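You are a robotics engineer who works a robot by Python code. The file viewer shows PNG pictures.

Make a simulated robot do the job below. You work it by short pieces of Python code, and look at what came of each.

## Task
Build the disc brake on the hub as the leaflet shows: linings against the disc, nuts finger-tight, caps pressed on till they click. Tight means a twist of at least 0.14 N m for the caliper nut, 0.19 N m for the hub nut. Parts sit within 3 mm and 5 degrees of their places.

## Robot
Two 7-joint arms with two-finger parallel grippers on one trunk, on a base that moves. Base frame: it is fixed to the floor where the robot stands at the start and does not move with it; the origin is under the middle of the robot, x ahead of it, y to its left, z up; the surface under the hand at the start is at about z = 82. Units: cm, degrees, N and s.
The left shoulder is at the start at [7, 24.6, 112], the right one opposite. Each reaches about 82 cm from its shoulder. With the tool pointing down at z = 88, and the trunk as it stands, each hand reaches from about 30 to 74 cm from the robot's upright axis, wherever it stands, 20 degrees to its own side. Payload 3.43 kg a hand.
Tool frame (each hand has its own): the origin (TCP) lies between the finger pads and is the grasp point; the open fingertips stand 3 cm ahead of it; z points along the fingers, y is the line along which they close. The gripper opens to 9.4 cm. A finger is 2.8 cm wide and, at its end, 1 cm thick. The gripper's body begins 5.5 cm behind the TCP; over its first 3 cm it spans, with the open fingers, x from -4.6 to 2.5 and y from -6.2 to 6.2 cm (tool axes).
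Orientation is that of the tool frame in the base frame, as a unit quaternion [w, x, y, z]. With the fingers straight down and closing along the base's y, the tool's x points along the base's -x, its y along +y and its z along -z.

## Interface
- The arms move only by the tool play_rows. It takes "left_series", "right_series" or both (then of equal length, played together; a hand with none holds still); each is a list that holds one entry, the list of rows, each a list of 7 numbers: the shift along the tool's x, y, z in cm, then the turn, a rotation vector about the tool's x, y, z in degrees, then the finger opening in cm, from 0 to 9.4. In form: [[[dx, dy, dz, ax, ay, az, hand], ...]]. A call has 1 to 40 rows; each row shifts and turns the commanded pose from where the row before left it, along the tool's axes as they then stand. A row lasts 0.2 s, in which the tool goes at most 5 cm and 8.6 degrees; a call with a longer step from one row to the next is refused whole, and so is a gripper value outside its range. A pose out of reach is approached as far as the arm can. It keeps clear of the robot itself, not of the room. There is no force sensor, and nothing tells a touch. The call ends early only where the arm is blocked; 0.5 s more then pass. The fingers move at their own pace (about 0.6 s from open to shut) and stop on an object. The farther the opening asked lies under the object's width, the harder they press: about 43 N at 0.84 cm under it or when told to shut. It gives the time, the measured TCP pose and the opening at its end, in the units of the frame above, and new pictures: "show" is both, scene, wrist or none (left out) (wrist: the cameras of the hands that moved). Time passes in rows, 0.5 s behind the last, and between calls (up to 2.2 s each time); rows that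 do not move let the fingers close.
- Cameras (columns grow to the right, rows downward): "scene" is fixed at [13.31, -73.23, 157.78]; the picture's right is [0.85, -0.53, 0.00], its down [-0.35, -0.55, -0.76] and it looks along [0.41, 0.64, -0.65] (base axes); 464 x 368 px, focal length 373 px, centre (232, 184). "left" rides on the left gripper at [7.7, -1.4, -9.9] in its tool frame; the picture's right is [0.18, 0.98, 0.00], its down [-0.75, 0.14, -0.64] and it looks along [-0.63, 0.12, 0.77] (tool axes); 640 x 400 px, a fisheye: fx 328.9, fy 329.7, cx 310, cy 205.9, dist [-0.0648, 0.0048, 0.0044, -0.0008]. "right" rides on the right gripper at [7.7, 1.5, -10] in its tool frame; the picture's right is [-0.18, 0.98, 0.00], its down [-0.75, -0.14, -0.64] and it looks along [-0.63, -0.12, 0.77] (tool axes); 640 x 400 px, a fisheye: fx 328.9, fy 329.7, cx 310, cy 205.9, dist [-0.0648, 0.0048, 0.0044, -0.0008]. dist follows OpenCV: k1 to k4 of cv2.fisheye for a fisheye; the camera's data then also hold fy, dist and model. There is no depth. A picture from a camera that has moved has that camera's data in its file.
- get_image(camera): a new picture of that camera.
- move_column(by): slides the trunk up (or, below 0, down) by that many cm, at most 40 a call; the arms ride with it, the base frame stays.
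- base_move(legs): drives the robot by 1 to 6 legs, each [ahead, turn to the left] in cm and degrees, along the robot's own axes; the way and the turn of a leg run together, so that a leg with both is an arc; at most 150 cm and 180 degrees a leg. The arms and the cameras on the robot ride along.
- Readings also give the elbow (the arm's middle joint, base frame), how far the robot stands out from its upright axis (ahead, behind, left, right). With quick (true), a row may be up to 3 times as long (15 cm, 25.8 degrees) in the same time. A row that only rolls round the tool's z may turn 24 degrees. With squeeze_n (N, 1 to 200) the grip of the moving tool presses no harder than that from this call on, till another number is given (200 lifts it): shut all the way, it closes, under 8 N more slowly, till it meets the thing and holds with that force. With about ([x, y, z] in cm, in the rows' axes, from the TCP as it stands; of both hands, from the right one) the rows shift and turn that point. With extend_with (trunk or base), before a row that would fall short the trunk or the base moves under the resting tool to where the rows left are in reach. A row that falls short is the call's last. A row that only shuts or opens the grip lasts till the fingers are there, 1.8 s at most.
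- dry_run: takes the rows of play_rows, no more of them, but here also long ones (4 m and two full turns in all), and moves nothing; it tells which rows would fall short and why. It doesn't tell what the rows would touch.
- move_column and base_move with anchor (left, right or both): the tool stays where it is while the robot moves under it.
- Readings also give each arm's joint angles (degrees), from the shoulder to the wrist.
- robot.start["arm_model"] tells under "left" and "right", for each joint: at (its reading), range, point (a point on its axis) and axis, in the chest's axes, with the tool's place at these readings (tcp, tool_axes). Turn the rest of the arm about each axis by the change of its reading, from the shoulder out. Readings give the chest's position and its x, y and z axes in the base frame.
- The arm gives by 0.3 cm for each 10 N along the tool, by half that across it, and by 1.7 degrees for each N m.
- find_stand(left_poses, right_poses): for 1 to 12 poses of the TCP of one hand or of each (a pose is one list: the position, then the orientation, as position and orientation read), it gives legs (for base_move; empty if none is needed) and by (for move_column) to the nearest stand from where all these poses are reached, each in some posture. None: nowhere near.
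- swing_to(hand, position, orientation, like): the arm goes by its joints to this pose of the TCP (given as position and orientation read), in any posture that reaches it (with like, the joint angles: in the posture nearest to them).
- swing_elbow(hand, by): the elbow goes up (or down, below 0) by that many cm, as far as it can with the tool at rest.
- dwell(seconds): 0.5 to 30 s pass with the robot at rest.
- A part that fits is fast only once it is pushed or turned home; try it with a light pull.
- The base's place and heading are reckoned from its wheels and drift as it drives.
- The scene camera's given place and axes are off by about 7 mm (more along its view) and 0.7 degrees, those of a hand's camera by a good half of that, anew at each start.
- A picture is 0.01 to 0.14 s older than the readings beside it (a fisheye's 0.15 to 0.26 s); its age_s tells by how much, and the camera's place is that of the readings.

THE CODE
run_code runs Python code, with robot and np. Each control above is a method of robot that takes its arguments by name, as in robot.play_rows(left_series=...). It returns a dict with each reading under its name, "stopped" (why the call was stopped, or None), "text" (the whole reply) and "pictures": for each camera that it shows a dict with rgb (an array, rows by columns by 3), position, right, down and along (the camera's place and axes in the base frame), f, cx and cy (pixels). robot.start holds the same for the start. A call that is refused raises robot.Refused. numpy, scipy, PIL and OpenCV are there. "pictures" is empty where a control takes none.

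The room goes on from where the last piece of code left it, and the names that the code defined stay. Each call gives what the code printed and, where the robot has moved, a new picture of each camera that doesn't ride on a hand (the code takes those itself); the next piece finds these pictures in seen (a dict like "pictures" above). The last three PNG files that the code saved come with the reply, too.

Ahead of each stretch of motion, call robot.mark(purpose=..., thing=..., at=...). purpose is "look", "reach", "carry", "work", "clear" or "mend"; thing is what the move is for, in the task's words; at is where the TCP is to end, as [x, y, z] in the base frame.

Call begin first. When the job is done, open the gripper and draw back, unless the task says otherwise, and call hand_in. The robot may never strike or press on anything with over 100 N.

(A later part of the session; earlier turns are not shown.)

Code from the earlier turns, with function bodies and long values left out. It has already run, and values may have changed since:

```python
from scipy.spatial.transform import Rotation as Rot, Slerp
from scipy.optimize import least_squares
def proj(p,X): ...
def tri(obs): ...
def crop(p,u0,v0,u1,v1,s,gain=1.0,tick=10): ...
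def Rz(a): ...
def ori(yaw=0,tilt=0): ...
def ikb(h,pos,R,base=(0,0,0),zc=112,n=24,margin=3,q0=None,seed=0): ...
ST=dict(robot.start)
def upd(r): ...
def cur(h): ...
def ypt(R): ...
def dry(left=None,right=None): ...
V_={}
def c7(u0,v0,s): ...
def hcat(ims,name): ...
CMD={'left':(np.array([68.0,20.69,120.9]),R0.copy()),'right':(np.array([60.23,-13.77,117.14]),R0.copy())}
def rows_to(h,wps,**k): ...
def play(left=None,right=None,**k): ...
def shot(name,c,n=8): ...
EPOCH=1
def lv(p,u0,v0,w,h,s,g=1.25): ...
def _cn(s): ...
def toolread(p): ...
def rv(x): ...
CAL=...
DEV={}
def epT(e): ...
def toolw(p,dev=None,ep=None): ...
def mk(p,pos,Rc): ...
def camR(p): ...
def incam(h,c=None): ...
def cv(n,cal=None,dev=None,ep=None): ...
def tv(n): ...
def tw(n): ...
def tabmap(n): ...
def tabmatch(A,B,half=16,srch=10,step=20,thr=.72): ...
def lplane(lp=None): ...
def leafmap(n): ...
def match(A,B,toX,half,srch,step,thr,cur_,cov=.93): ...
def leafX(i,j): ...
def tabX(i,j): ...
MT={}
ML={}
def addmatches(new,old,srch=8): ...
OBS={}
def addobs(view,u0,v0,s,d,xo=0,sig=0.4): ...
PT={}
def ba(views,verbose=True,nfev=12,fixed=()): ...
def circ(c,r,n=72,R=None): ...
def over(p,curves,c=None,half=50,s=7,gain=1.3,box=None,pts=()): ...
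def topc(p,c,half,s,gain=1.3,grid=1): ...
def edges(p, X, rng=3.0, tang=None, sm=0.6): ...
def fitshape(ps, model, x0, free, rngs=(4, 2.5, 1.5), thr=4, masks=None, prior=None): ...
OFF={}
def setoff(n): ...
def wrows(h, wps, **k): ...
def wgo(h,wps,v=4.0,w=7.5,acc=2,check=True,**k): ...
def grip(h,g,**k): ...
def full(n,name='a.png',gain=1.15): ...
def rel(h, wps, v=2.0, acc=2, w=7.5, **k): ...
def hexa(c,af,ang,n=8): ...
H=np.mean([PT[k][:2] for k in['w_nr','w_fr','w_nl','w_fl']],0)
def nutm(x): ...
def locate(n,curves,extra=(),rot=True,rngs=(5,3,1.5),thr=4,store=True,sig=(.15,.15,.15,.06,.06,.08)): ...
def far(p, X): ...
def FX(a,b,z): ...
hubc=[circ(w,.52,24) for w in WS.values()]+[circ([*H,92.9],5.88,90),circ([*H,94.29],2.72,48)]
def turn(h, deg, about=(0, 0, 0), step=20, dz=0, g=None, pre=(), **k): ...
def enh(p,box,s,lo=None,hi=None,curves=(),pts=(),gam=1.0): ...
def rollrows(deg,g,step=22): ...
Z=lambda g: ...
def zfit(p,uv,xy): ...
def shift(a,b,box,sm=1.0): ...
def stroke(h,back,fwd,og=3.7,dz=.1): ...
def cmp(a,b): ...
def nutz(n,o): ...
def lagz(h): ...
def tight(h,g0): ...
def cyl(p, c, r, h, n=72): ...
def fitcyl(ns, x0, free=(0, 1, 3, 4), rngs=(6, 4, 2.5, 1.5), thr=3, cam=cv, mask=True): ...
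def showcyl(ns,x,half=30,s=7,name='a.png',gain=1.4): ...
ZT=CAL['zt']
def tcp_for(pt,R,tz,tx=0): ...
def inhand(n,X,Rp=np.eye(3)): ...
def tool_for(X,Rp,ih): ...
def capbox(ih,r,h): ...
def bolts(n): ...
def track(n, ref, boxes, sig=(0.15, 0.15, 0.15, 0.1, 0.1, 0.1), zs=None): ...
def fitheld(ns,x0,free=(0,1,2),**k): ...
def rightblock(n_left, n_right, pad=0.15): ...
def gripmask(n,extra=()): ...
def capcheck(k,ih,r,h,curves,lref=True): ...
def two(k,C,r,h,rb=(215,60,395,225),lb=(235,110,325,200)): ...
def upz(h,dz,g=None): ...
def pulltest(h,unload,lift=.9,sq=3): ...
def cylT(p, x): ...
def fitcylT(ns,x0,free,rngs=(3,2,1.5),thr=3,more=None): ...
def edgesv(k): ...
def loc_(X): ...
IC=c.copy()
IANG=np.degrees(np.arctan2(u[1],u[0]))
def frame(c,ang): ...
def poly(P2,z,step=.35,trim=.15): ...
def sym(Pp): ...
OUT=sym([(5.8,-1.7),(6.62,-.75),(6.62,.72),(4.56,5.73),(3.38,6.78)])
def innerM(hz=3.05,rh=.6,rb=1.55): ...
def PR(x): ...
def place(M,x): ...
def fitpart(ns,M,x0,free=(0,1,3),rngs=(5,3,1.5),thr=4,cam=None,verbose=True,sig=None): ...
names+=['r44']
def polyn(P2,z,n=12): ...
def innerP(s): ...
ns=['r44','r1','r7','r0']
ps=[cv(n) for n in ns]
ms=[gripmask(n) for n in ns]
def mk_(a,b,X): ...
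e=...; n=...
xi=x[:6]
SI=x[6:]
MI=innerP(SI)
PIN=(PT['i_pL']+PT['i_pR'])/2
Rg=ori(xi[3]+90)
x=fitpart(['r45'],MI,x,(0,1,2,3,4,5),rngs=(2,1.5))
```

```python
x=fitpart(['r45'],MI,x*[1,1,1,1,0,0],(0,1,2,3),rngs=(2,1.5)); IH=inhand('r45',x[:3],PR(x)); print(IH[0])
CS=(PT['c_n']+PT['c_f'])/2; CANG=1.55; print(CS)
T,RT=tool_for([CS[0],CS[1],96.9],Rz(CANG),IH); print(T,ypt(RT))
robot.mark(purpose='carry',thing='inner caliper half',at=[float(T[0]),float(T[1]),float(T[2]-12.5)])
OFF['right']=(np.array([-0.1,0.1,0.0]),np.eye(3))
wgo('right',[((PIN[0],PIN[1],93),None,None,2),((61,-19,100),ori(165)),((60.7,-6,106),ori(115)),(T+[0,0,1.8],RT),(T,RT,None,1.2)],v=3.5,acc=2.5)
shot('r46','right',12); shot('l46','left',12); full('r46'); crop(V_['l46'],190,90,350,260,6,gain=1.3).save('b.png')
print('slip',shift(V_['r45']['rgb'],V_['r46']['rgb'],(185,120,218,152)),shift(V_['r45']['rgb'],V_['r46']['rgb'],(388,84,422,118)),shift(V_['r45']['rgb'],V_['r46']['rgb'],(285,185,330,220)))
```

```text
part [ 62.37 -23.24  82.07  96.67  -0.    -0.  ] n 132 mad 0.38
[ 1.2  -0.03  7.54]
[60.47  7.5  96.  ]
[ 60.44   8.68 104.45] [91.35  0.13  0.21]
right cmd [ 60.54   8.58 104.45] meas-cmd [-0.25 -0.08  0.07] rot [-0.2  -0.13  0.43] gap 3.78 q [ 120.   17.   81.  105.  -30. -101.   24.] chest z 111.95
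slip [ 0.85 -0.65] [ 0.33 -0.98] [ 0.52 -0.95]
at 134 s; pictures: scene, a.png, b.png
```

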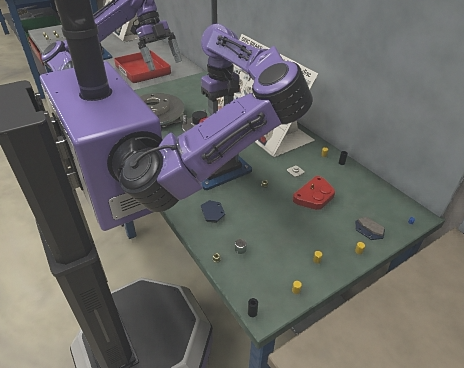

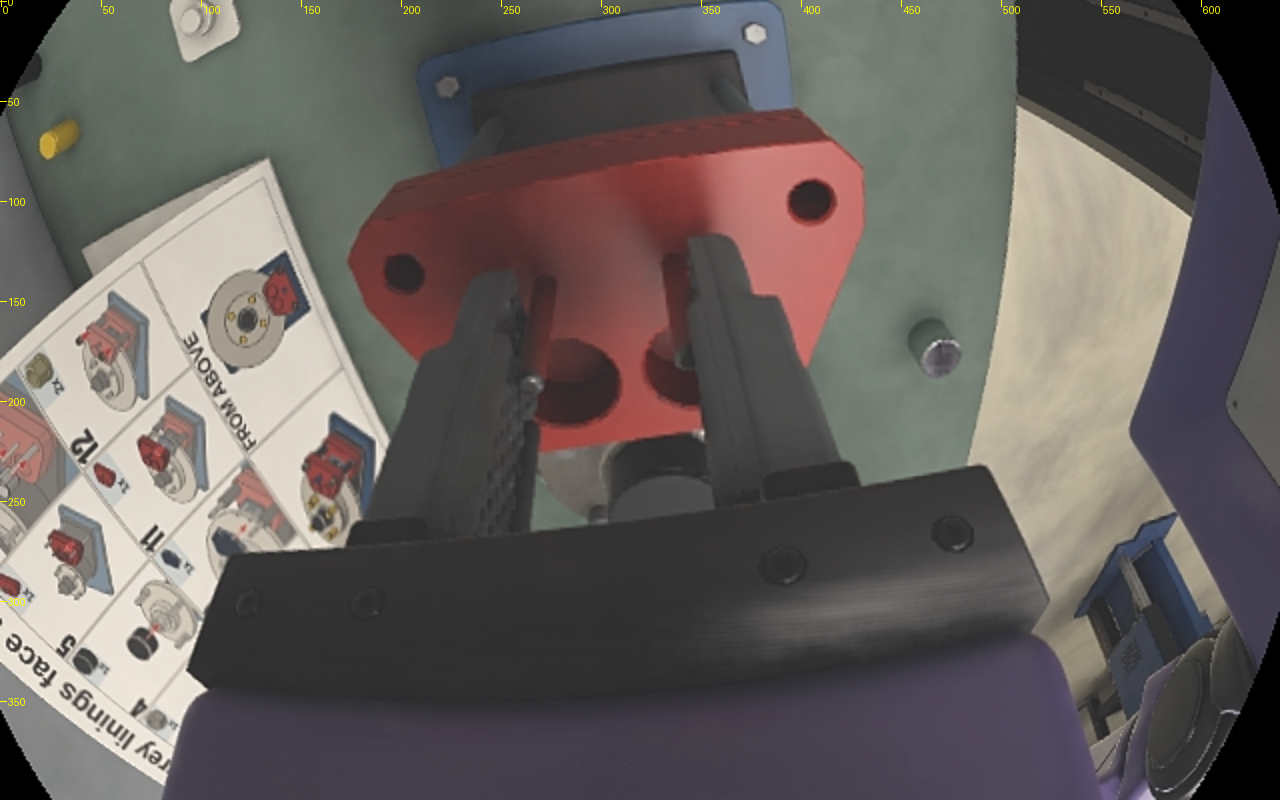

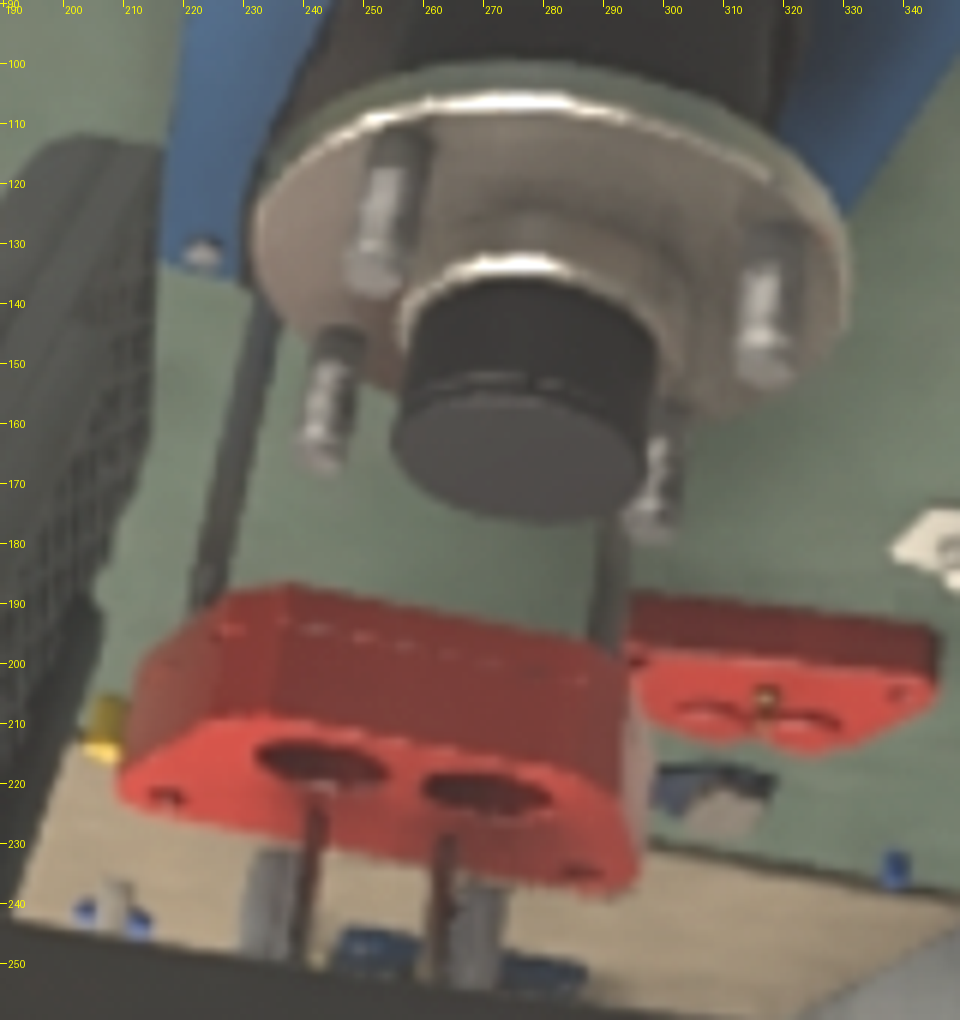

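```python
def blob(n,uv,r=7,dark=False):
    g=V_[n]['rgb'].astype(float); u,v=np.round(uv).astype(int); s=g[v-r:v+r+1,u-r:u+r+1]
    w=s[...,0]  # red channel: bolts are bright against blue
    t=(np.percentile(w,20)+np.percentile(w,97))/2; w=np.clip((w-t)/8+.5,0,1); yy,xx=np.mgrid[-r:r+1,-r:r+1]; w*=np.hypot(xx,yy)<=r
    return u+(w*xx).sum()/w.sum(),v+(w*yy).sum()/w.sum()
def addbolts(n,ks,r=8):
    for k in ks:
        uv=proj(cv(n),PT[k]); b=blob(n,uv,r); b=blob(n,b,r); OBS[k][n]=(*b,.35); print(k,uv,np.array(b))
addbolts('r46',['b_nr','b_fr'])
addmatches(['r46'],names); names+=['r46']; print({k:len(v) for k,v in MT.items() if 'r46' in k},{k:len(v) for k,v in ML.items() if 'r46' in k}); ba(names,False); setoff('r46'); print(DEV['r46'])
CS=(PT['c_n']+PT['c_f'])/2
def stud(p,c,r,z0,z1,n=20):
    d=(p['position'][:2]-c[:2]); d=np.array([-d[1],d[0]])/np.linalg.norm(d)*r; zs=np.linspace(z0,z1,n)
    return np.r_[np.c_[np.tile(c[:2]+d,(n,1)),zs],np.c_[np.tile(c[:2]-d,(n,1)),zs[::-1]]]
CN_,CF_=CS+Rz(CANG)@[-5.2,0,0],CS+Rz(CANG)@[5.2,0,0]
def lloc(n,more=(),hub=True):
    p=cv(n); cs=[circ(PT[k],.6,18) for k in('b_nl','b_fl')]+([cyl(p,[*H,94.3],2.43,2.49),(circ([*H,92.9],5.88,90))] if hub else [])+list(more)
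    return locate(n,cs,rngs=(2.5,1.5,1.2),sig=(.1,.1,.1,.06,.06,.06))
lloc('l46',[stud(cv('l46'),CN_,.42,89,93.5),stud(cv('l46'),CF_,.42,92,94)])
t,R=tw('r46'); x0=np.r_[t+R@IH[0],CANG,0,0]
x=fitpart(['r46'],MI,x0,(0,1,2,3,4,5),rngs=(3,2,1.5)); x2=fitpart(['r46','l46'],MI,x,(0,1,2,3,4,5),rngs=(2,1.5)); print('target',CS,CANG)
hcat([over(cv('r46'),place(MI,x2)+[stud(cv('r46'),c,.42,84.4,92) for c in(CN_,CF_)],box=(165,0,440,235),s=4,gain=1.3),over(cv('l46'),place(MI,x2)+[stud(cv('l46'),c,.42,89,96) for c in(CN_,CF_)],box=(200,135,305,245),s=6,gain=1.3)],'a.png')
```

```text
b_nr [375.7   17.03] [377.4   16.46]
b_fr [221.96  43.4 ] [223.18  42.99]
{('l0', 'r46'): 12, ('r0', 'r46'): 13, ('l1', 'r46'): 7, ('r1', 'r46'): 8, ('l2', 'r46'): 9, ('r2', 'r46'): 5, ('r5', 'r46'): 8, ('l5', 'r46'): 9, ('r9', 'r46'): 24} {('l0', 'r46'): 7, ('r0', 'r46'): 22, ('l1', 'r46'): 25, ('r1', 'r46'): 25, ('l2', 'r46'): 6, ('r2', 'r46'): 20, ('r3', 'r46'): 2, ('r5', 'r46'): 15, ('l5', 'r46'): 6, ('r9', 'r46'): 17}
r46 tool [ 60.34   8.58 104.54] [91.84 -0.14  0.11] off [-0.2   0.01  0.1 ] [-0.26 -0.11  0.48]
[ 0.09  0.05 -0.03  0.01 -0.04  0.04]
l46 tool [ 57.99  42.06 108.9 ] [-79.85  27.97  -0.02] dev [ 0.02 -0.05 -0.01  0.01 -0.01  0.02] n 182 mad 0.39 | tool-cmd [-0.01  0.06 -0.1 ] [0.03 0.02 0.14]
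part [60.4   7.3  97.    1.77 -0.83 -0.68] n 128 mad 0.32
part [60.4   7.3  97.    1.9  -1.08 -0.4 ] n 299 mad 0.4
target [60.46  7.49 95.99] 1.55
at 134 s; pictures: a.png
```

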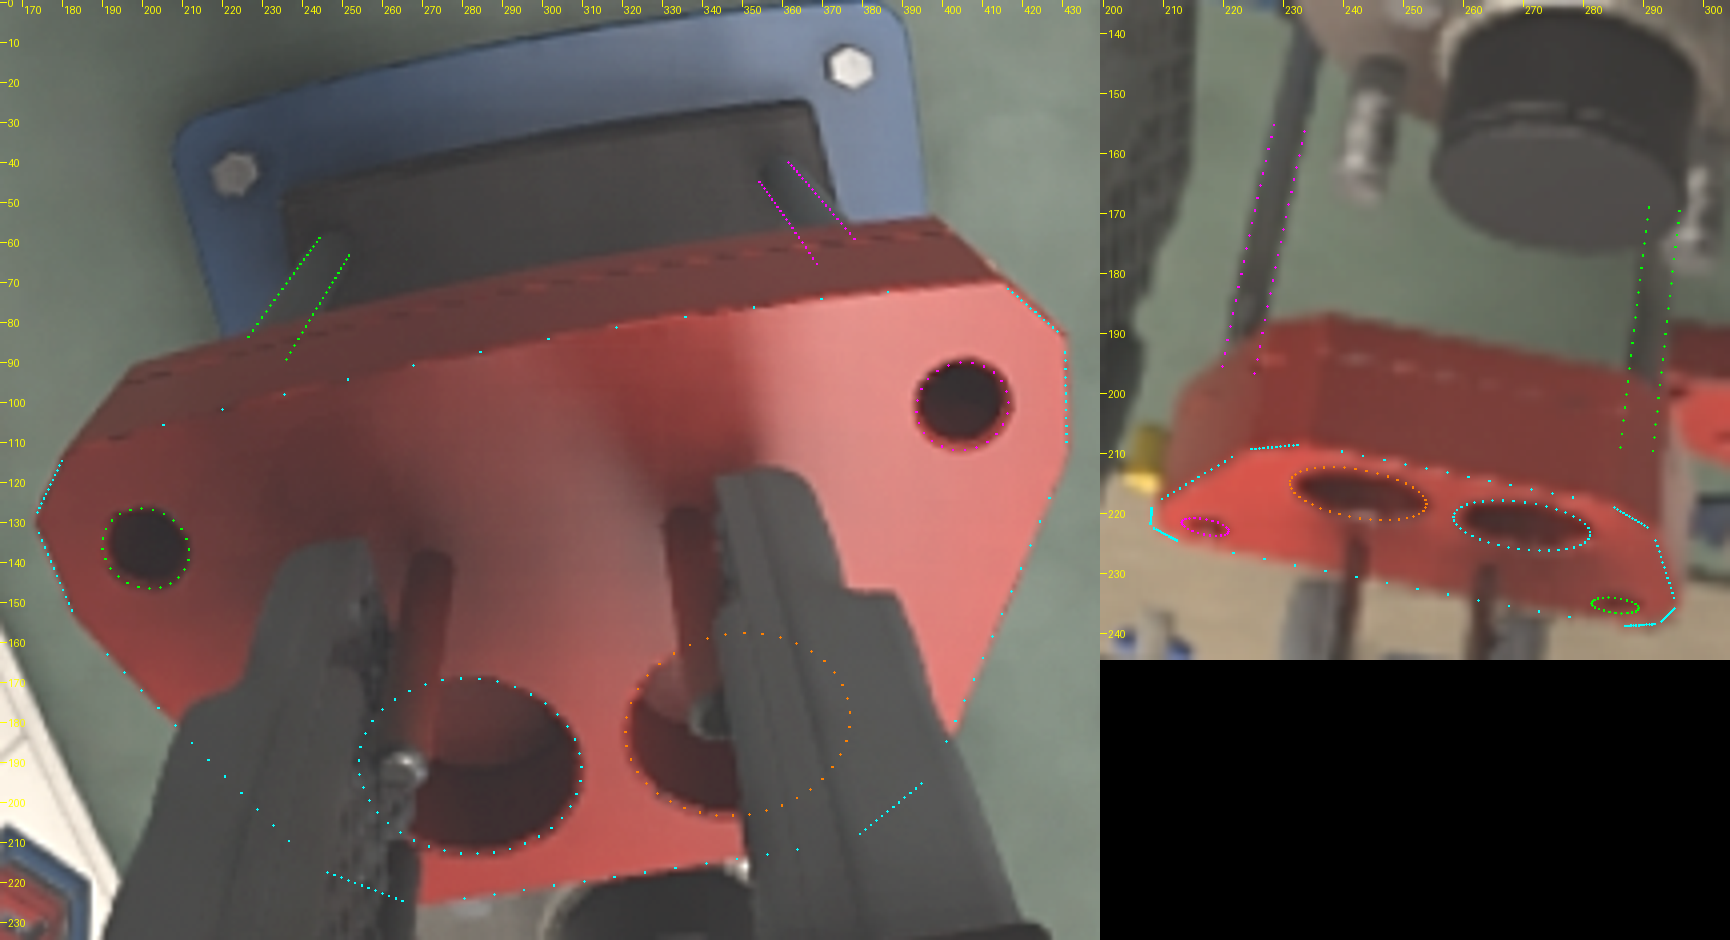

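```python
def relr(h,wps,v=2.0,acc=2,w=7.5,**k):
    # (d, world rotvec deg, speed)
    p,R=CMD[h]; out=[(p+np.array(d,float),rv(r)@R,None,s) for d,r,s in wps]
    return play(**{h:rows_to(h,out,acc=acc,w=w)},**k)
IH=inhand('r46',x[:3],PR(x))
r_=(.25,.1,-.25)
relr('right',[((.07,.14,-.5),r_,.6),((.07,.14,-1.9),r_,.6)])
shot('r47','right',6); shot('l47','left',6)
print('slip',shift(V_['r46']['rgb'],V_['r47']['rgb'],(185,120,218,152)),shift(V_['r46']['rgb'],V_['r47']['rgb'],(388,84,422,118)), 'left dz px',shift(V_['l46']['rgb'],np.roll(V_['l47']['rgb'],12,0),(225,205,290,230))-[0,12])
```

```text
right cmd [ 60.61   8.72 102.55] meas-cmd [-0.19 -0.11  0.16] rot [0.03 0.1  0.19] gap 3.78 q [118.  17.  80. 106. -34. -98.  23.] chest z 111.95
slip [ 0.23 -0.05] [ 0.04 -0.07] left dz px [  2.47 -13.13]
at 136 s; pictures: scene
```

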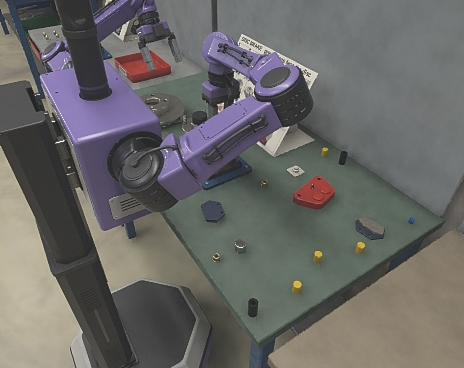

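```python
rel('right',[((0,0,-9.3),None,2.0),((0,0,-10.9),None,.7)],acc=2)
shot('r48','right',8); full('r48')
print('slip',shift(V_['r46']['rgb'],V_['r48']['rgb'],(270,185,330,225)))
```

```text
right cmd [60.61  8.72 91.65] meas-cmd [-0.33  0.02  0.97] rot [ 0.6  -0.3   0.35] gap 3.78 q [108.  15.  74. 109. -51. -87.  23.] chest z 112.03
slip [-0.44 -1.8 ]
at 138 s; pictures: scene, a.png
```

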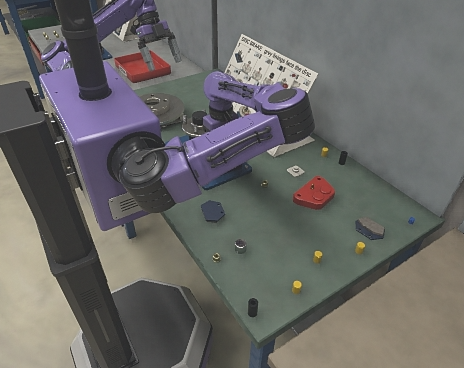

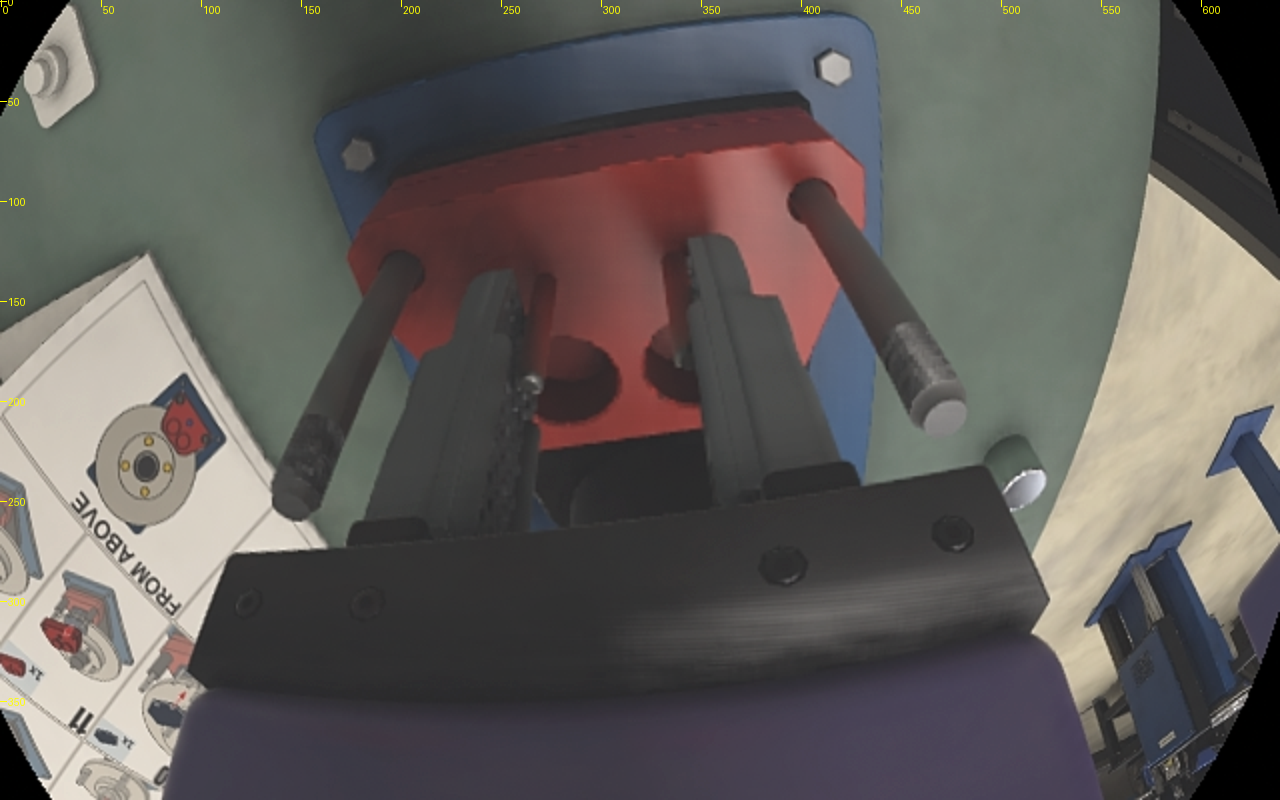

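```python
addbolts('r48',['b_nr','b_fr'],11)
hcat([crop(V_['r48'],380,35,440,95,10,gain=1.8),crop(V_['r46'],335,10,395,70,10,gain=1.8)],'a.png')
hcat([crop(V_['r48'],440,175,500,235,10,gain=1.3),crop(V_['r48'],125,215,185,275,10,gain=1.8)],'b.png')
crop(V_['r44'],0,150,90,250,10,gain=1.8).save('c.png')
```

```text
b_nr [415.97  33.  ] [417.32  33.9 ]
b_fr [178.03  76.06] [178.52  77.42]
at 138 s; pictures: a.png, b.png, c.png
```

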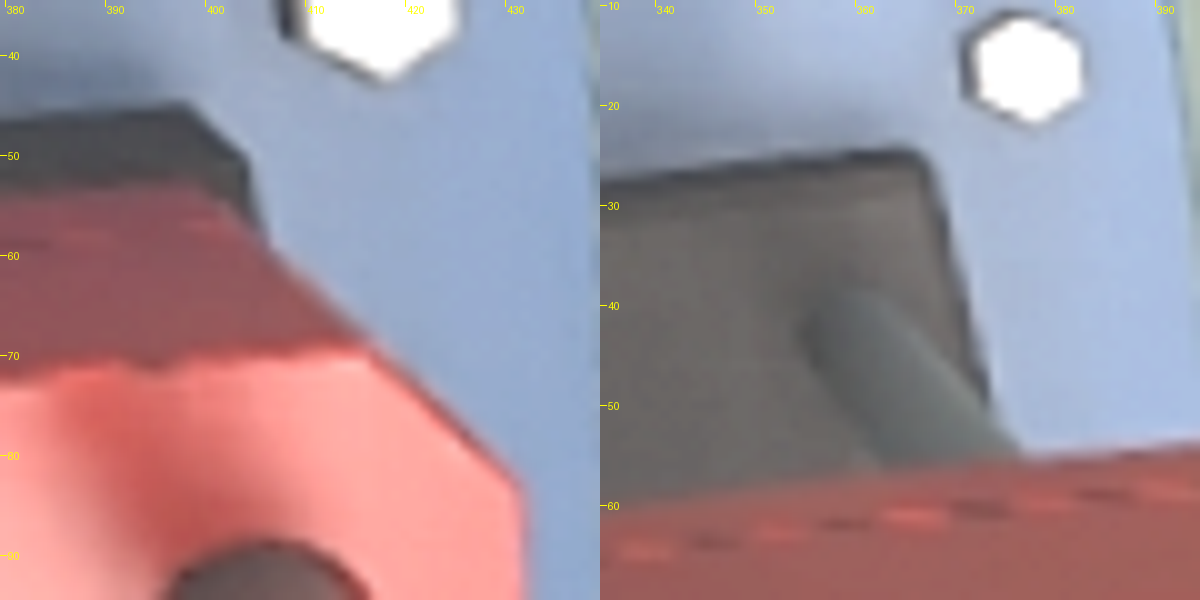

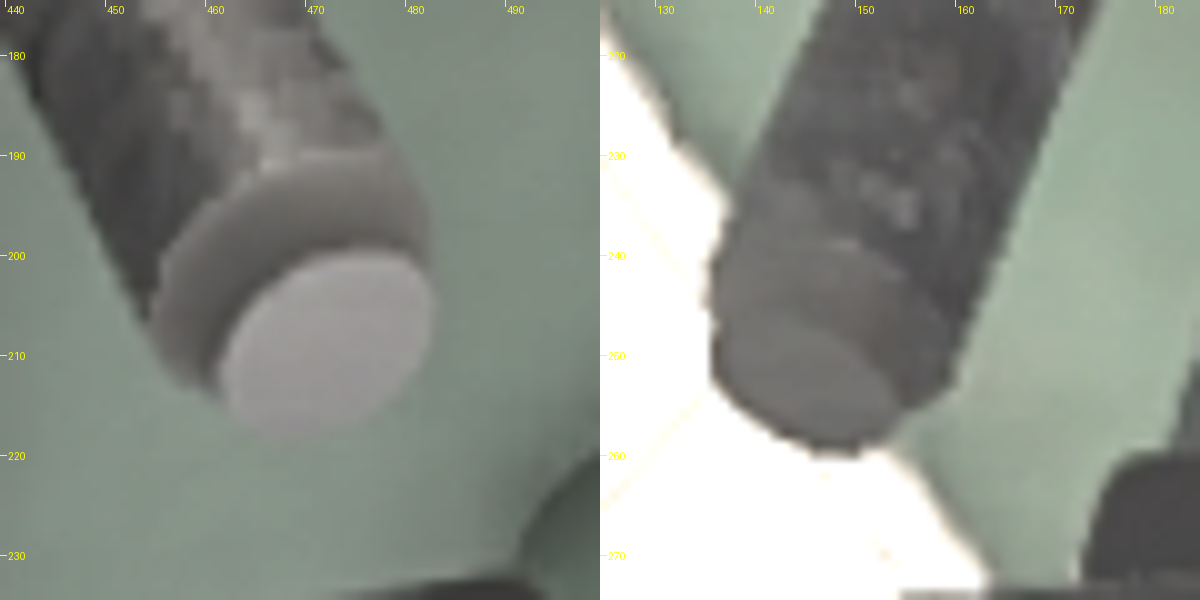

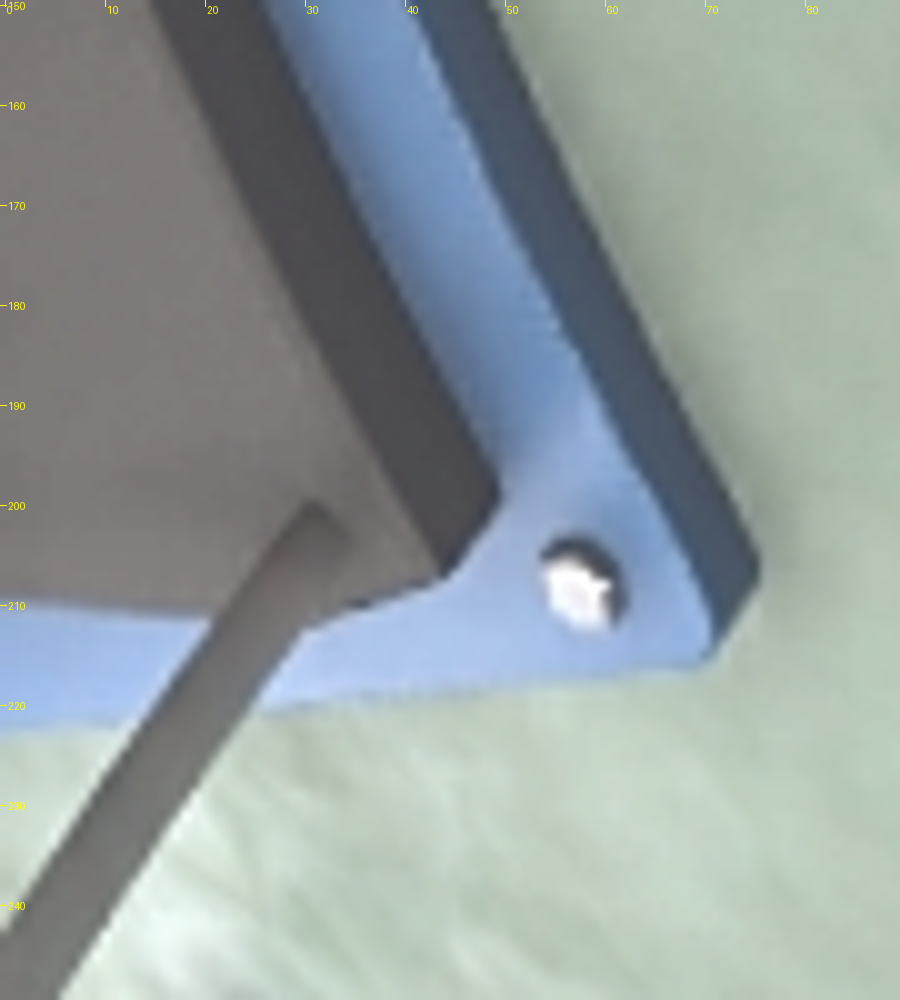

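```python
addobs('r48',440,175,10,dict(c_n=(327,344)),sig=.7); addobs('r48',125,215,10,dict(c_f=(805,388)),xo=600,sig=.7)
addobs('r48',380,35,10,dict(k_top=(248,160),k_bot=(190,102)),sig=.7); addobs('r46',335,10,10,dict(k_top=(933,168),k_bot=(918,148)),xo=600,sig=.7); addobs('r44',0,150,10,dict(k_top=(446,578),k_bot=(502,492)),sig=.7)
addobs('r44',0,150,10,dict(b_nr=(578,594)),sig=.5)
addmatches(['r48'],names); names+=['r48']; ba(names,3); setoff('r48')
t,R=tw('r48'); x=fitpart(['r48'],MI,np.r_[t+R@IH[0],CANG,0,0],(0,1,2,3,4,5),rngs=(3,2,1.5)); x=fitpart(['r48'],MI,x*[1,1,1,1,0,0],(0,1,2,3),rngs=(2,1.5))
```

```text
it 5 cost 989
left [ 0.14 -0.42 -0.42 -0.52 -0.18 -0.27] +- [0.03 0.02 0.04 0.04 0.04 0.05]
right [-0.21  0.07 -0.15 -0.45 -0.04 -0.43] +- [0.02 0.01 0.04 0.03 0.03 0.05]
zt [81.95] +- [0.04]
lp [-2.07  4.99  0.16] +- [0.04 0.04 0.05]
fin [1.37 0.11 0.3 ] +- [0.01 0.01 0.02]
('ep', 0) [0.07 0.09 0.04] +- [0.06 0.06 0.05]
r44 [-0.03 -0.04 -0.13 -0.02 -0.03  0.09]
r46 [ 0.09  0.05 -0.03  0.03 -0.05  0.06]
r48 [ 0.05 -0.02 -0.07  0.    0.03 -0.03]
b_nr [53.03  4.99 83.56] [0.03 0.03 0.06] {}
b_nl [52.39 30.57 83.6 ] [0.04 0.04 0.06] {}
b_fr [67.85  5.36 83.57] [0.03 0.03 0.06] {}
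b_fl [67.17 30.96 83.59] [0.05 0.05 0.09] {}
sp [60.07 21.45 95.78] [0.04 0.05 0.06] {}
w_nr [56.58 17.86 95.9 ] [0.03 0.03 0.06] {'r1': 3.3}
w_nl [56.41 24.9  95.97] [0.03 0.03 0.05] {'l5': 1.8}
w_fr [63.63 18.04 95.86] [0.03 0.03 0.05] {'l0': 1.6, 'r1': 2.4, 'l2': 2.8, 'l1': 2.2}
w_fl [63.51 25.11 95.9 ] [0.03 0.03 0.05] {'l5': 1.6}
c_n [55.22  7.29 96.16] [0.03 0.04 0.06] {'l0': 1.6}
c_f [65.61  7.66 96.06] [0.04 0.03 0.05] {'l0': 3.1, 'l2': 2.6}
i_hR [ 63.01 -28.54  85.08] [0.04 0.04 0.07] {}
i_hL [ 61.84 -18.17  85.07] [0.04 0.04 0.06] {}
i_bR [ 58.26 -25.74  85.05] [0.04 0.04 0.06] {}
i_bL [ 57.84 -21.97  85.01] [0.04 0.04 0.06] {}
i_pR [ 61.5  -25.09  89.2 ] [0.04 0.04 0.06] {}
i_pL [ 61.13 -21.9   89.2 ] [0.04 0.04 0.06] {}
k_top [54.23  5.76 84.69] [0.05 0.06 0.13] {}
k_bot [54.18  5.77 83.2 ] [0.06 0.06 0.15] {'r44': 1.7}
tab 1690 mad 0.6; leaf 1650 mad 0.25; fin 34 mad 1.04; 
r48 tool [60.36  8.76 92.51] [91.44  0.97  0.01] off [-0.25  0.04  0.87] [ 0.6  -0.28  0.34]
part [60.4   7.56 84.93  1.24  0.18 -0.2 ] n 113 mad 0.29
part [60.4   7.55 84.94  1.33  0.   -0.  ] n 119 mad 0.33
at 138 s; pictures: none, as the robot has not moved
```

```python
XI=x.copy(); ZI=88.08
X,e=tri([(cv('r44'),(291,242)),(cv('r7'),(558,19)),(cv('r0'),(307,111))]);print(X,e)
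p1=fitcyl(['r44','r7','r0'],[X[0],X[1],ZT,1.35,X[2]-ZT],rngs=(3,2,1.5)); showcyl(['r44','r7','r0'],p1,32,7)
X,e=tri([(cv('r5'),(503,94)),(cv('r46'),(470,178)),(cv('l2'),(162.5,40))]);print(X,e)
p2=fitcyl(['r5','r46','l2','r48'],[X[0],X[1],ZT,1.35,X[2]-ZT],rngs=(3,2,1.5)); showcyl(['r5','r46','l2','r48'],p2,26,7,'b.png')
B1=(22.55,5.8,0)
for zc in(120,126):
    for yaw in(-90,-45,0):
        e,Q=ikb('left',(p2[0],p2[1],86.5),ori(yaw),B1,zc,n=30); print('L',zc,yaw,e.min().round(2),(e<.1).sum(),Q[e.argmin()].round(0))
    e,Q=ikb('right',(p1[0],p1[1],86.5),ori(0),B1,zc,n=30); print('R',zc,e.min().round(2),(e<.1).sum(),Q[e.argmin()].round(0))
# bore depth from the inner half's bore floor
xx=np.r_[62.45,-23.36,ZT,96.54,0,0]
for d in(1.8,2.0,2.2): print(d,proj(cv('r44'),xx[:3]+PR(xx)@[1.9,4.4+1.56,3.16-d]),proj(cv('r44'),xx[:3]+PR(xx)@[-1.9,4.4+1.56,3.16-d]))
print(190+590/6-.5,30+750/6-.5,190+900/6-.5,30+706/6-.5)
```

```text
[ 48.41 -21.32  84.46] [0.5211477787560367, 0.7629424251801488, 0.48767822447225473]
cyl [ 48.42 -21.33  81.93   1.43   2.55] n 170 mad 0.36
[42.15 24.72 84.33] [0.6675838857294749, 0.3968376817621231, 0.3784564324316069]
cyl [42.19 24.71 81.93  1.43  2.54] n 203 mad 0.38
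L 120 -90 5.36 0 [ 131.  -16.   16.  141. -140.   -4.   75.]
L 120 -45 5.36 0 [ 130.  -16.   16.  141. -131.   -5.  111.]
L 120 0 5.36 0 [ 129.  -12.   17.  141. -112.   -8.  137.]
R 120 2.2 0 [ 135.   11.   -4.  141. -120.   -7.  112.]
L 126 -90 1.73 0 [ 116.  -13.   12.  141. -160.  -28.  102.]
L 126 -45 1.73 0 [ 113.   -2.   14.  141. -143.  -33.  125.]
L 126 0 1.73 0 [ 115.  -13.   12.  141. -159.  -28. -169.]
R 126 0.0 29 [  75.   82.   57.  138. -110.  -73.   88.]
1.8 [291.8  156.44] [341.75 148.83]
2.0 [291.91 155.09] [341.52 147.51]
2.2 [292.02 153.75] [341.3  146.21]
287.8333333333333 154.5 339.5 147.16666666666669
at 138 s; pictures: a.png, b.png
```

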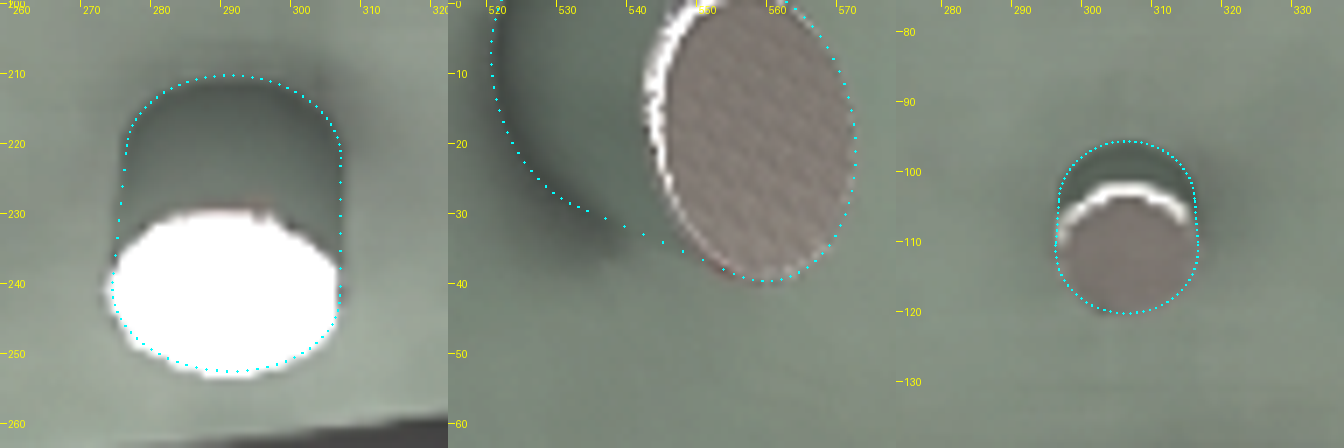

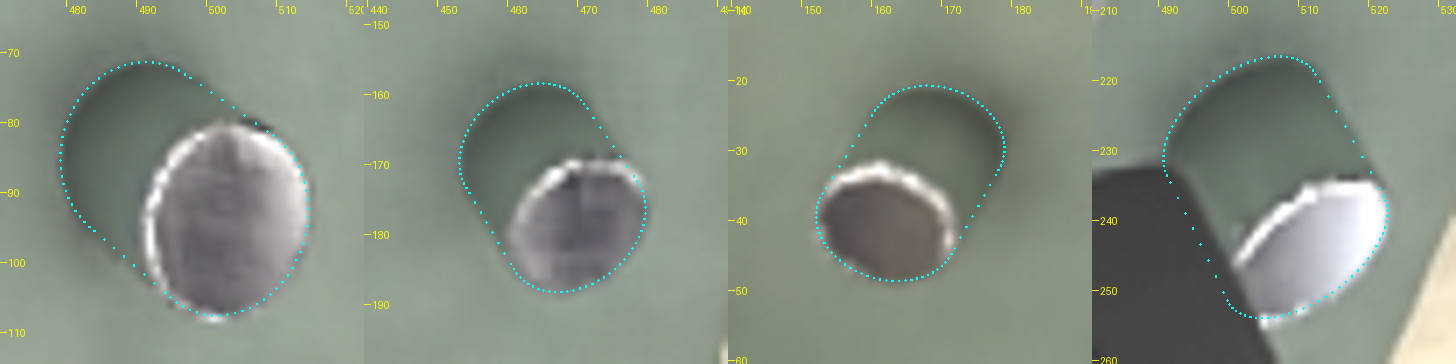

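```python
robot.mark(purpose='clear',thing='inner caliper half',at=[60.4,8.7,106])
play(right=upz('right',.4)+upz('right',.4)+Z(5.0))
shot('r49','right',6)
z0=ST['chest position'][2]; pre={h:cur(h)[0] for h in CMD}
def resync(tag=''):
    for h in CMD:
        p,R=cur(h); print(h,tag,'meas',p,'old cmd',CMD[h][0],ypt(R))
r=upd(robot.move_column(by=14.0)); print(r['text']); resync()
```

```text
right cmd [60.61  8.72 92.45] meas-cmd [-0.31  0.07  0.19] rot [ 0.28 -0.14  0.35] gap 4.98 q [109.  15.  73. 108. -50. -87.  23.] chest z 111.95
clock: 141.5
left_position: [57.89, 42.01, 122.84]
left_orientation: [0.185, 0.623, 0.744, -0.155]
left_finger_gap: 9.42
left_joint angles: [148.3, 102.2, 62.1, 120.5, -13.0, -129.9, -0.8]
left_elbow: [28.95, 59.42, 122.34]
right_position: [60.47, 8.77, 106.65]
right_orientation: [-0.001, 0.716, -0.698, -0.005]
right_finger_gap: 4.98
right_joint angles: [108.0, 15.2, 73.7, 108.4, -50.7, -87.5, 23.0]
right_elbow: [57.0, -23.66, 134.15]
trunk travel left (down, up): [-84.0, 0.0]
robot x, y, heading: [22.23, 5.93, 0.0]
stands out: [43.9, 27.2, 60.0, 35.4]
chest position: [22.54, 5.81, 125.95]
chest axes: [[1.0, -0.0006, -0.0003], [0.0006, 1.0, -0.0003], [0.0003, 0.0003, 1.0]]
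left  meas [ 57.89  42.01 122.84] old cmd [ 58.  42. 109.] [-79.88  27.93  -0.01]
right  meas [ 60.47   8.77 106.65] old cmd [60.61  8.72 92.45] [91.46  0.49  0.32]
at 142 s; pictures: scene
```

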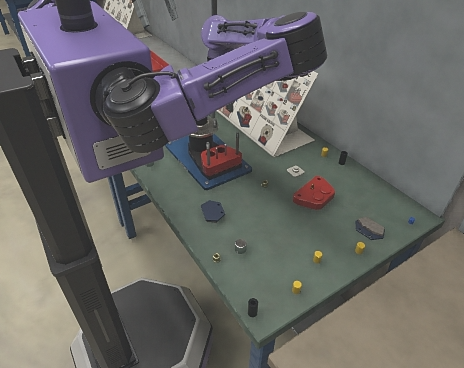

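```python
for h in CMD: CMD[h]=(CMD[h][0]+[0,0,14],CMD[h][1])
shot('r50','right',10); shot('l50','left',10)
addbolts('r50',['b_nr','b_fr'],8)
addmatches(['r50','l50'],names); names+=['r50','l50']; ba(names,False); setoff('r50'); setoff('l50')
XI=fitpart(['r50'],MI,np.r_[60.4,7.55,84.93,1.4,0,0],(0,1,2,3),rngs=(3,2,1.5))
over(cv('r50'),place(MI,XI)+hubc,box=(200,0,420,200),s=6).save('a.png')
def basemove(legs,**k):
    global EPOCH
    b0=np.array(ST['chest position'][:2]); a0=np.degrees(np.arctan2(ST['chest axes'][0][1],ST['chest axes'][0][0]))
    pre={h:cur(h) for h in CMD}
    r=upd(robot.base_move(legs=legs,**k)); print(r['stopped'],ST['robot x, y, heading'],ST['chest position'])
    x,y,a=BASE
    for L,t in legs:
        if abs(t)<1e-6: x+=L*np.cos(np.radians(a)); y+=L*np.sin(np.radians(a))
        else: Rr=L/np.radians(t); x+=Rr*(np.sin(np.radians(a+t))-np.sin(np.radians(a))); y-=Rr*(np.cos(np.radians(a+t))-np.cos(np.radians(a)))
        a+=t
    A=Rz(a-BASE[2])
    for h in CMD:
        if k.get('anchor') in(h,'both'): continue
        CMD[h]=(A@(CMD[h][0]-[BASE[0],BASE[1],0])+[x,y,0],A@CMD[h][1]); p,R=cur(h); print(h,'meas-cmd',p-CMD[h][0],np.degrees(Rot.from_matrix(R@CMD[h][1].T).as_rotvec()))
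    BASE[:]=[x,y,a]; CAL['ep'][EPOCH+1]=CAL['ep'][EPOCH].copy(); EPOCH+=1
    return r
BASE=[22.55,5.8,0.]
robot.mark(purpose='reach',thing='pistons',at=[48.4,-21.3,86.5])
basemove([[-5.5,0]])
```

```text
b_nr [372.29   9.75] [371.91   9.63]
b_fr [226.37  35.79] [225.35  36.37]
r50 tool [ 60.31   8.81 106.5 ] [91.44  0.54  0.22] off [-0.3   0.1   0.06] [ 0.17 -0.08  0.34]
l50 tool [ 57.83  42.08 122.94] [-79.94  28.04   0.13] off [-0.17  0.08 -0.06] [-0.02 -0.12  0.12]
part [60.41  7.54 84.93  1.42  0.    0.  ] n 186 mad 0.4
None [17.19, 6.03, 0.2] [17.08, 5.8, 125.93]
left meas-cmd [-0.03  0.14 -0.04] [0.06 0.02 0.11]
right meas-cmd [-0.17 -0.09  0.26] [0.11 0.02 0.35]
at 143 s; pictures: scene, a.png
```

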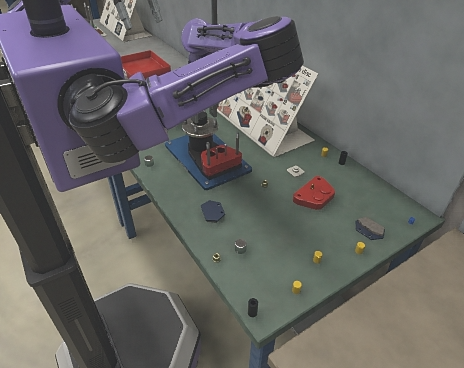

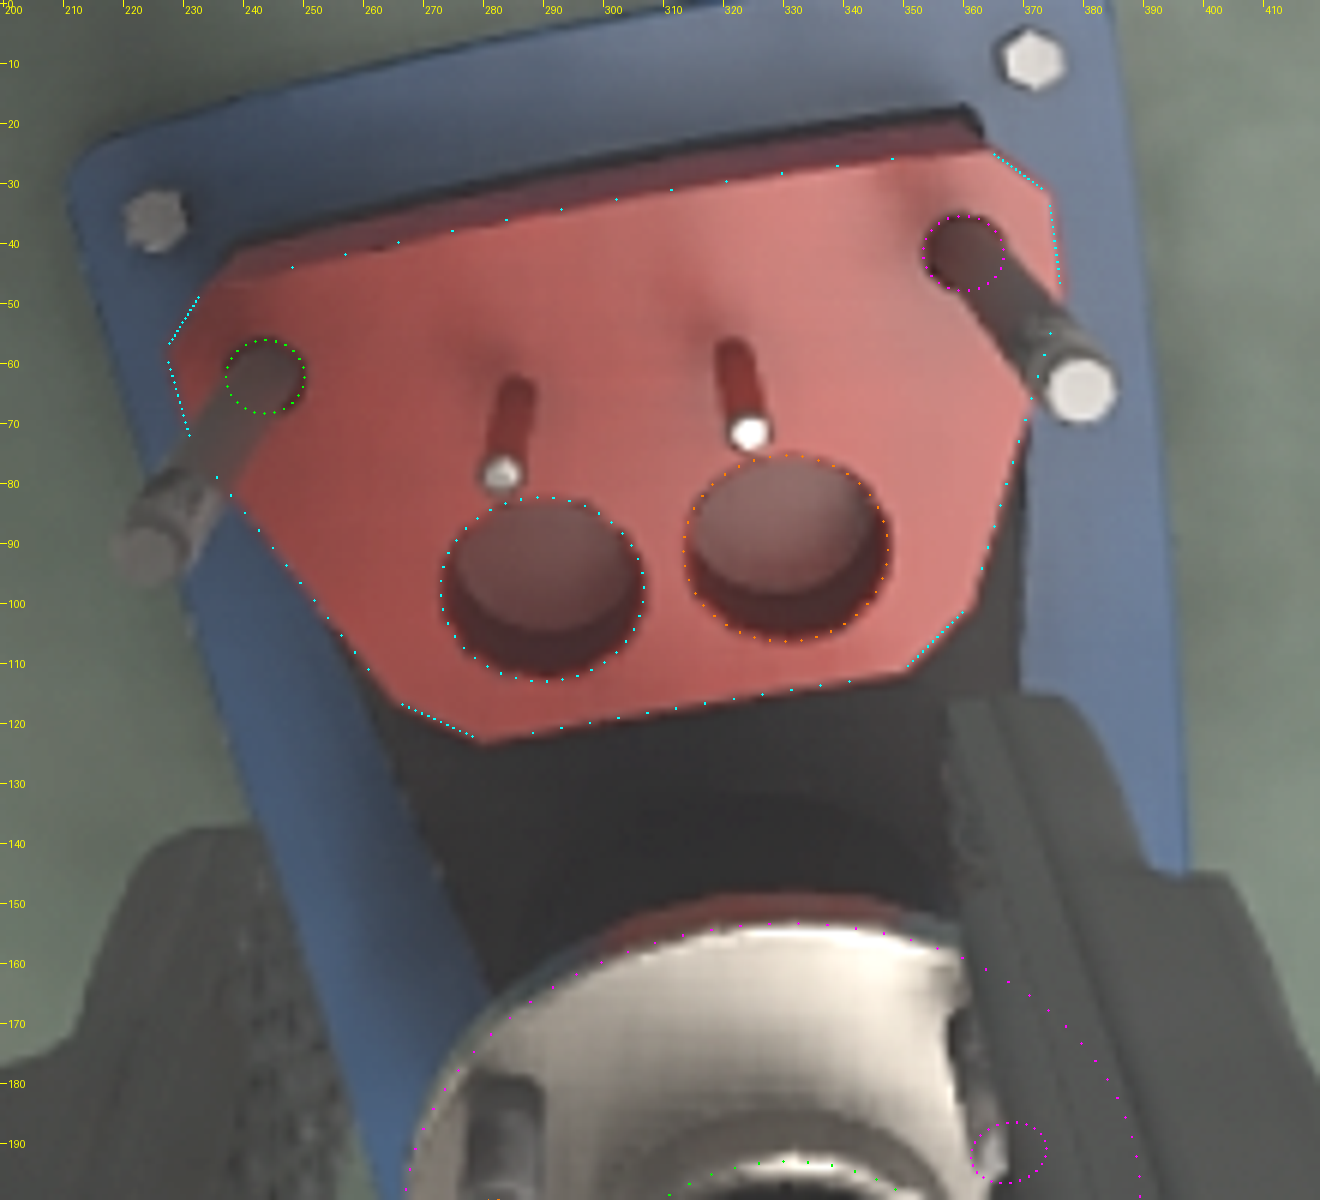

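```python
shot('r51','right',8); shot('l51','left',8)
addbolts('r51',['b_nr','b_fr'],8); addmatches(['r51','l51'],names); names+=['r51','l51']; ba(names,False); print(CAL['ep'][2]); setoff('r51'); setoff('l51')
OFF['right']=(np.array([-0.1,0.08,0.1]),np.eye(3)); OFF['left']=(np.array([-0.1,0.08,0.1]),np.eye(3))
rr=wrows('right',[((52,-8,102),ori(91.4),4.6),((p1[0],p1[1],95),ori(91.4),4.6),((p1[0],p1[1],91),ori(91.4),4.6,3)],acc=2.5)
rl=wrows('left',[((47,32,104),ori(-88.6,5),5),((p2[0],p2[1],94),ori(-88.6),4.6),((p2[0],p2[1],91),ori(-88.6),4.6,3)],acc=2.5)
t=dry(rl,rr)['text']
if 'every row' in t:
    play(rl,rr); shot('r52','right'); shot('l52','left'); setoff('r52'); setoff('l52')
    q1=fitcyl(['r52'],p1,free=(0,1)); q2=fitcyl(['l52'],p2,free=(0,1))
    hcat([over(cv(n),[cyl(cv(n),q[:3],q[3],q[4])],q[:3]+[0,0,1.3],55,6,1.3) for n,q in(('r52',q1),('l52',q2))],'a.png')
```

```text
b_nr [317.48  15.25] [319.    14.22]
b_fr [178.93  49.9 ] [179.57  49.28]
[0.17 0.07 0.08]
r51 tool [ 55.08   8.88 106.49] [91.49  0.45  0.29] off [-0.03  0.16  0.05] [ 0.08 -0.01  0.39]
l51 tool [ 52.61  42.16 122.88] [-79.78  28.07   0.04] off [ 0.11  0.16 -0.12] [-0.06 -0.05  0.24]
DRY left hand would fall short: row 6, 7, 8, 9, 10, 11 (row 6: joint 4 at its end (1 is at the shoulder); short by 1.0 cm and 1.0 degrees; the last pose is in reach with the trunk moved by -35.0 cm; with extend_with the robot looks for a place from which the rows are in reach)
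at 143 s; pictures: scene
```

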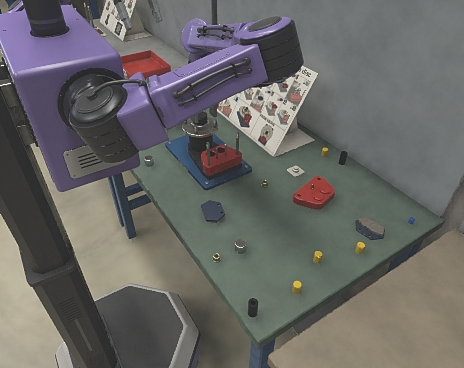

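```python
OFF['right']=(np.array([0.05,0.12,0.1]),np.eye(3)); OFF['left']=(np.array([0.05,0.12,0.05]),np.eye(3))
rr=wrows('right',[((52,-8,102),ori(91.4),4.6),((p1[0],p1[1],95),ori(91.4),4.6),((p1[0],p1[1],89.5),ori(91.4),4.6,3)],acc=2.5)
rl=wrows('left',[((51,31,106),ori(-88.6,4),5),((48,25.5,96),ori(-88.6),4.6),((43.8,p2[1],90.3),ori(-88.6),4.6,3),((p2[0],p2[1],88.8),ori(-88.6),4.6,2)],acc=2)
t=dry(rl,rr)['text']
if 'every row' in t:
    play(rl,rr); shot('r52','right'); shot('l52','left'); setoff('r52'); setoff('l52')
    q1=fitcyl(['r52'],p1,free=(0,1)); q2=fitcyl(['l52'],p2,free=(0,1))
    hcat([over(cv(n),[cyl(cv(n),q[:3],q[3],q[4])],q[:3]+[0,0,1.3],55,6,1.3) for n,q in(('r52',q1),('l52',q2))],'a.png')
```

```text
DRY every row is in reach
left cmd [42.14 24.59 88.75] meas-cmd [-0.05  0.14  0.04] rot [-0.    0.    0.06] gap 4.67 q [ 100.   51.   35.  142. -108.  -67.   28.] chest z 126.28
right cmd [ 48.37 -21.45  89.4 ] meas-cmd [0.19 0.07 0.05] rot [ 0.16  0.   -0.1 ] gap 4.66 q [ 92.  76.  50. 134. -97. -75.  -7.] chest z 126.28
r52 tool [ 48.73 -21.3   89.47] [91.44  0.1  -0.02] off [0.36 0.15 0.07] [ 0.1  -0.01  0.04]
l52 tool [42.29 24.72 88.75] [-88.47   0.04  -0.02] off [ 0.16  0.12 -0.  ] [-0.04  0.02  0.13]
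cyl [ 48.71 -21.17  81.93   1.43   2.55] n 57 mad 0.48
cyl [42.35 24.8  81.93  1.43  2.54] n 57 mad 0.39
at 147 s; pictures: scene, a.png
```

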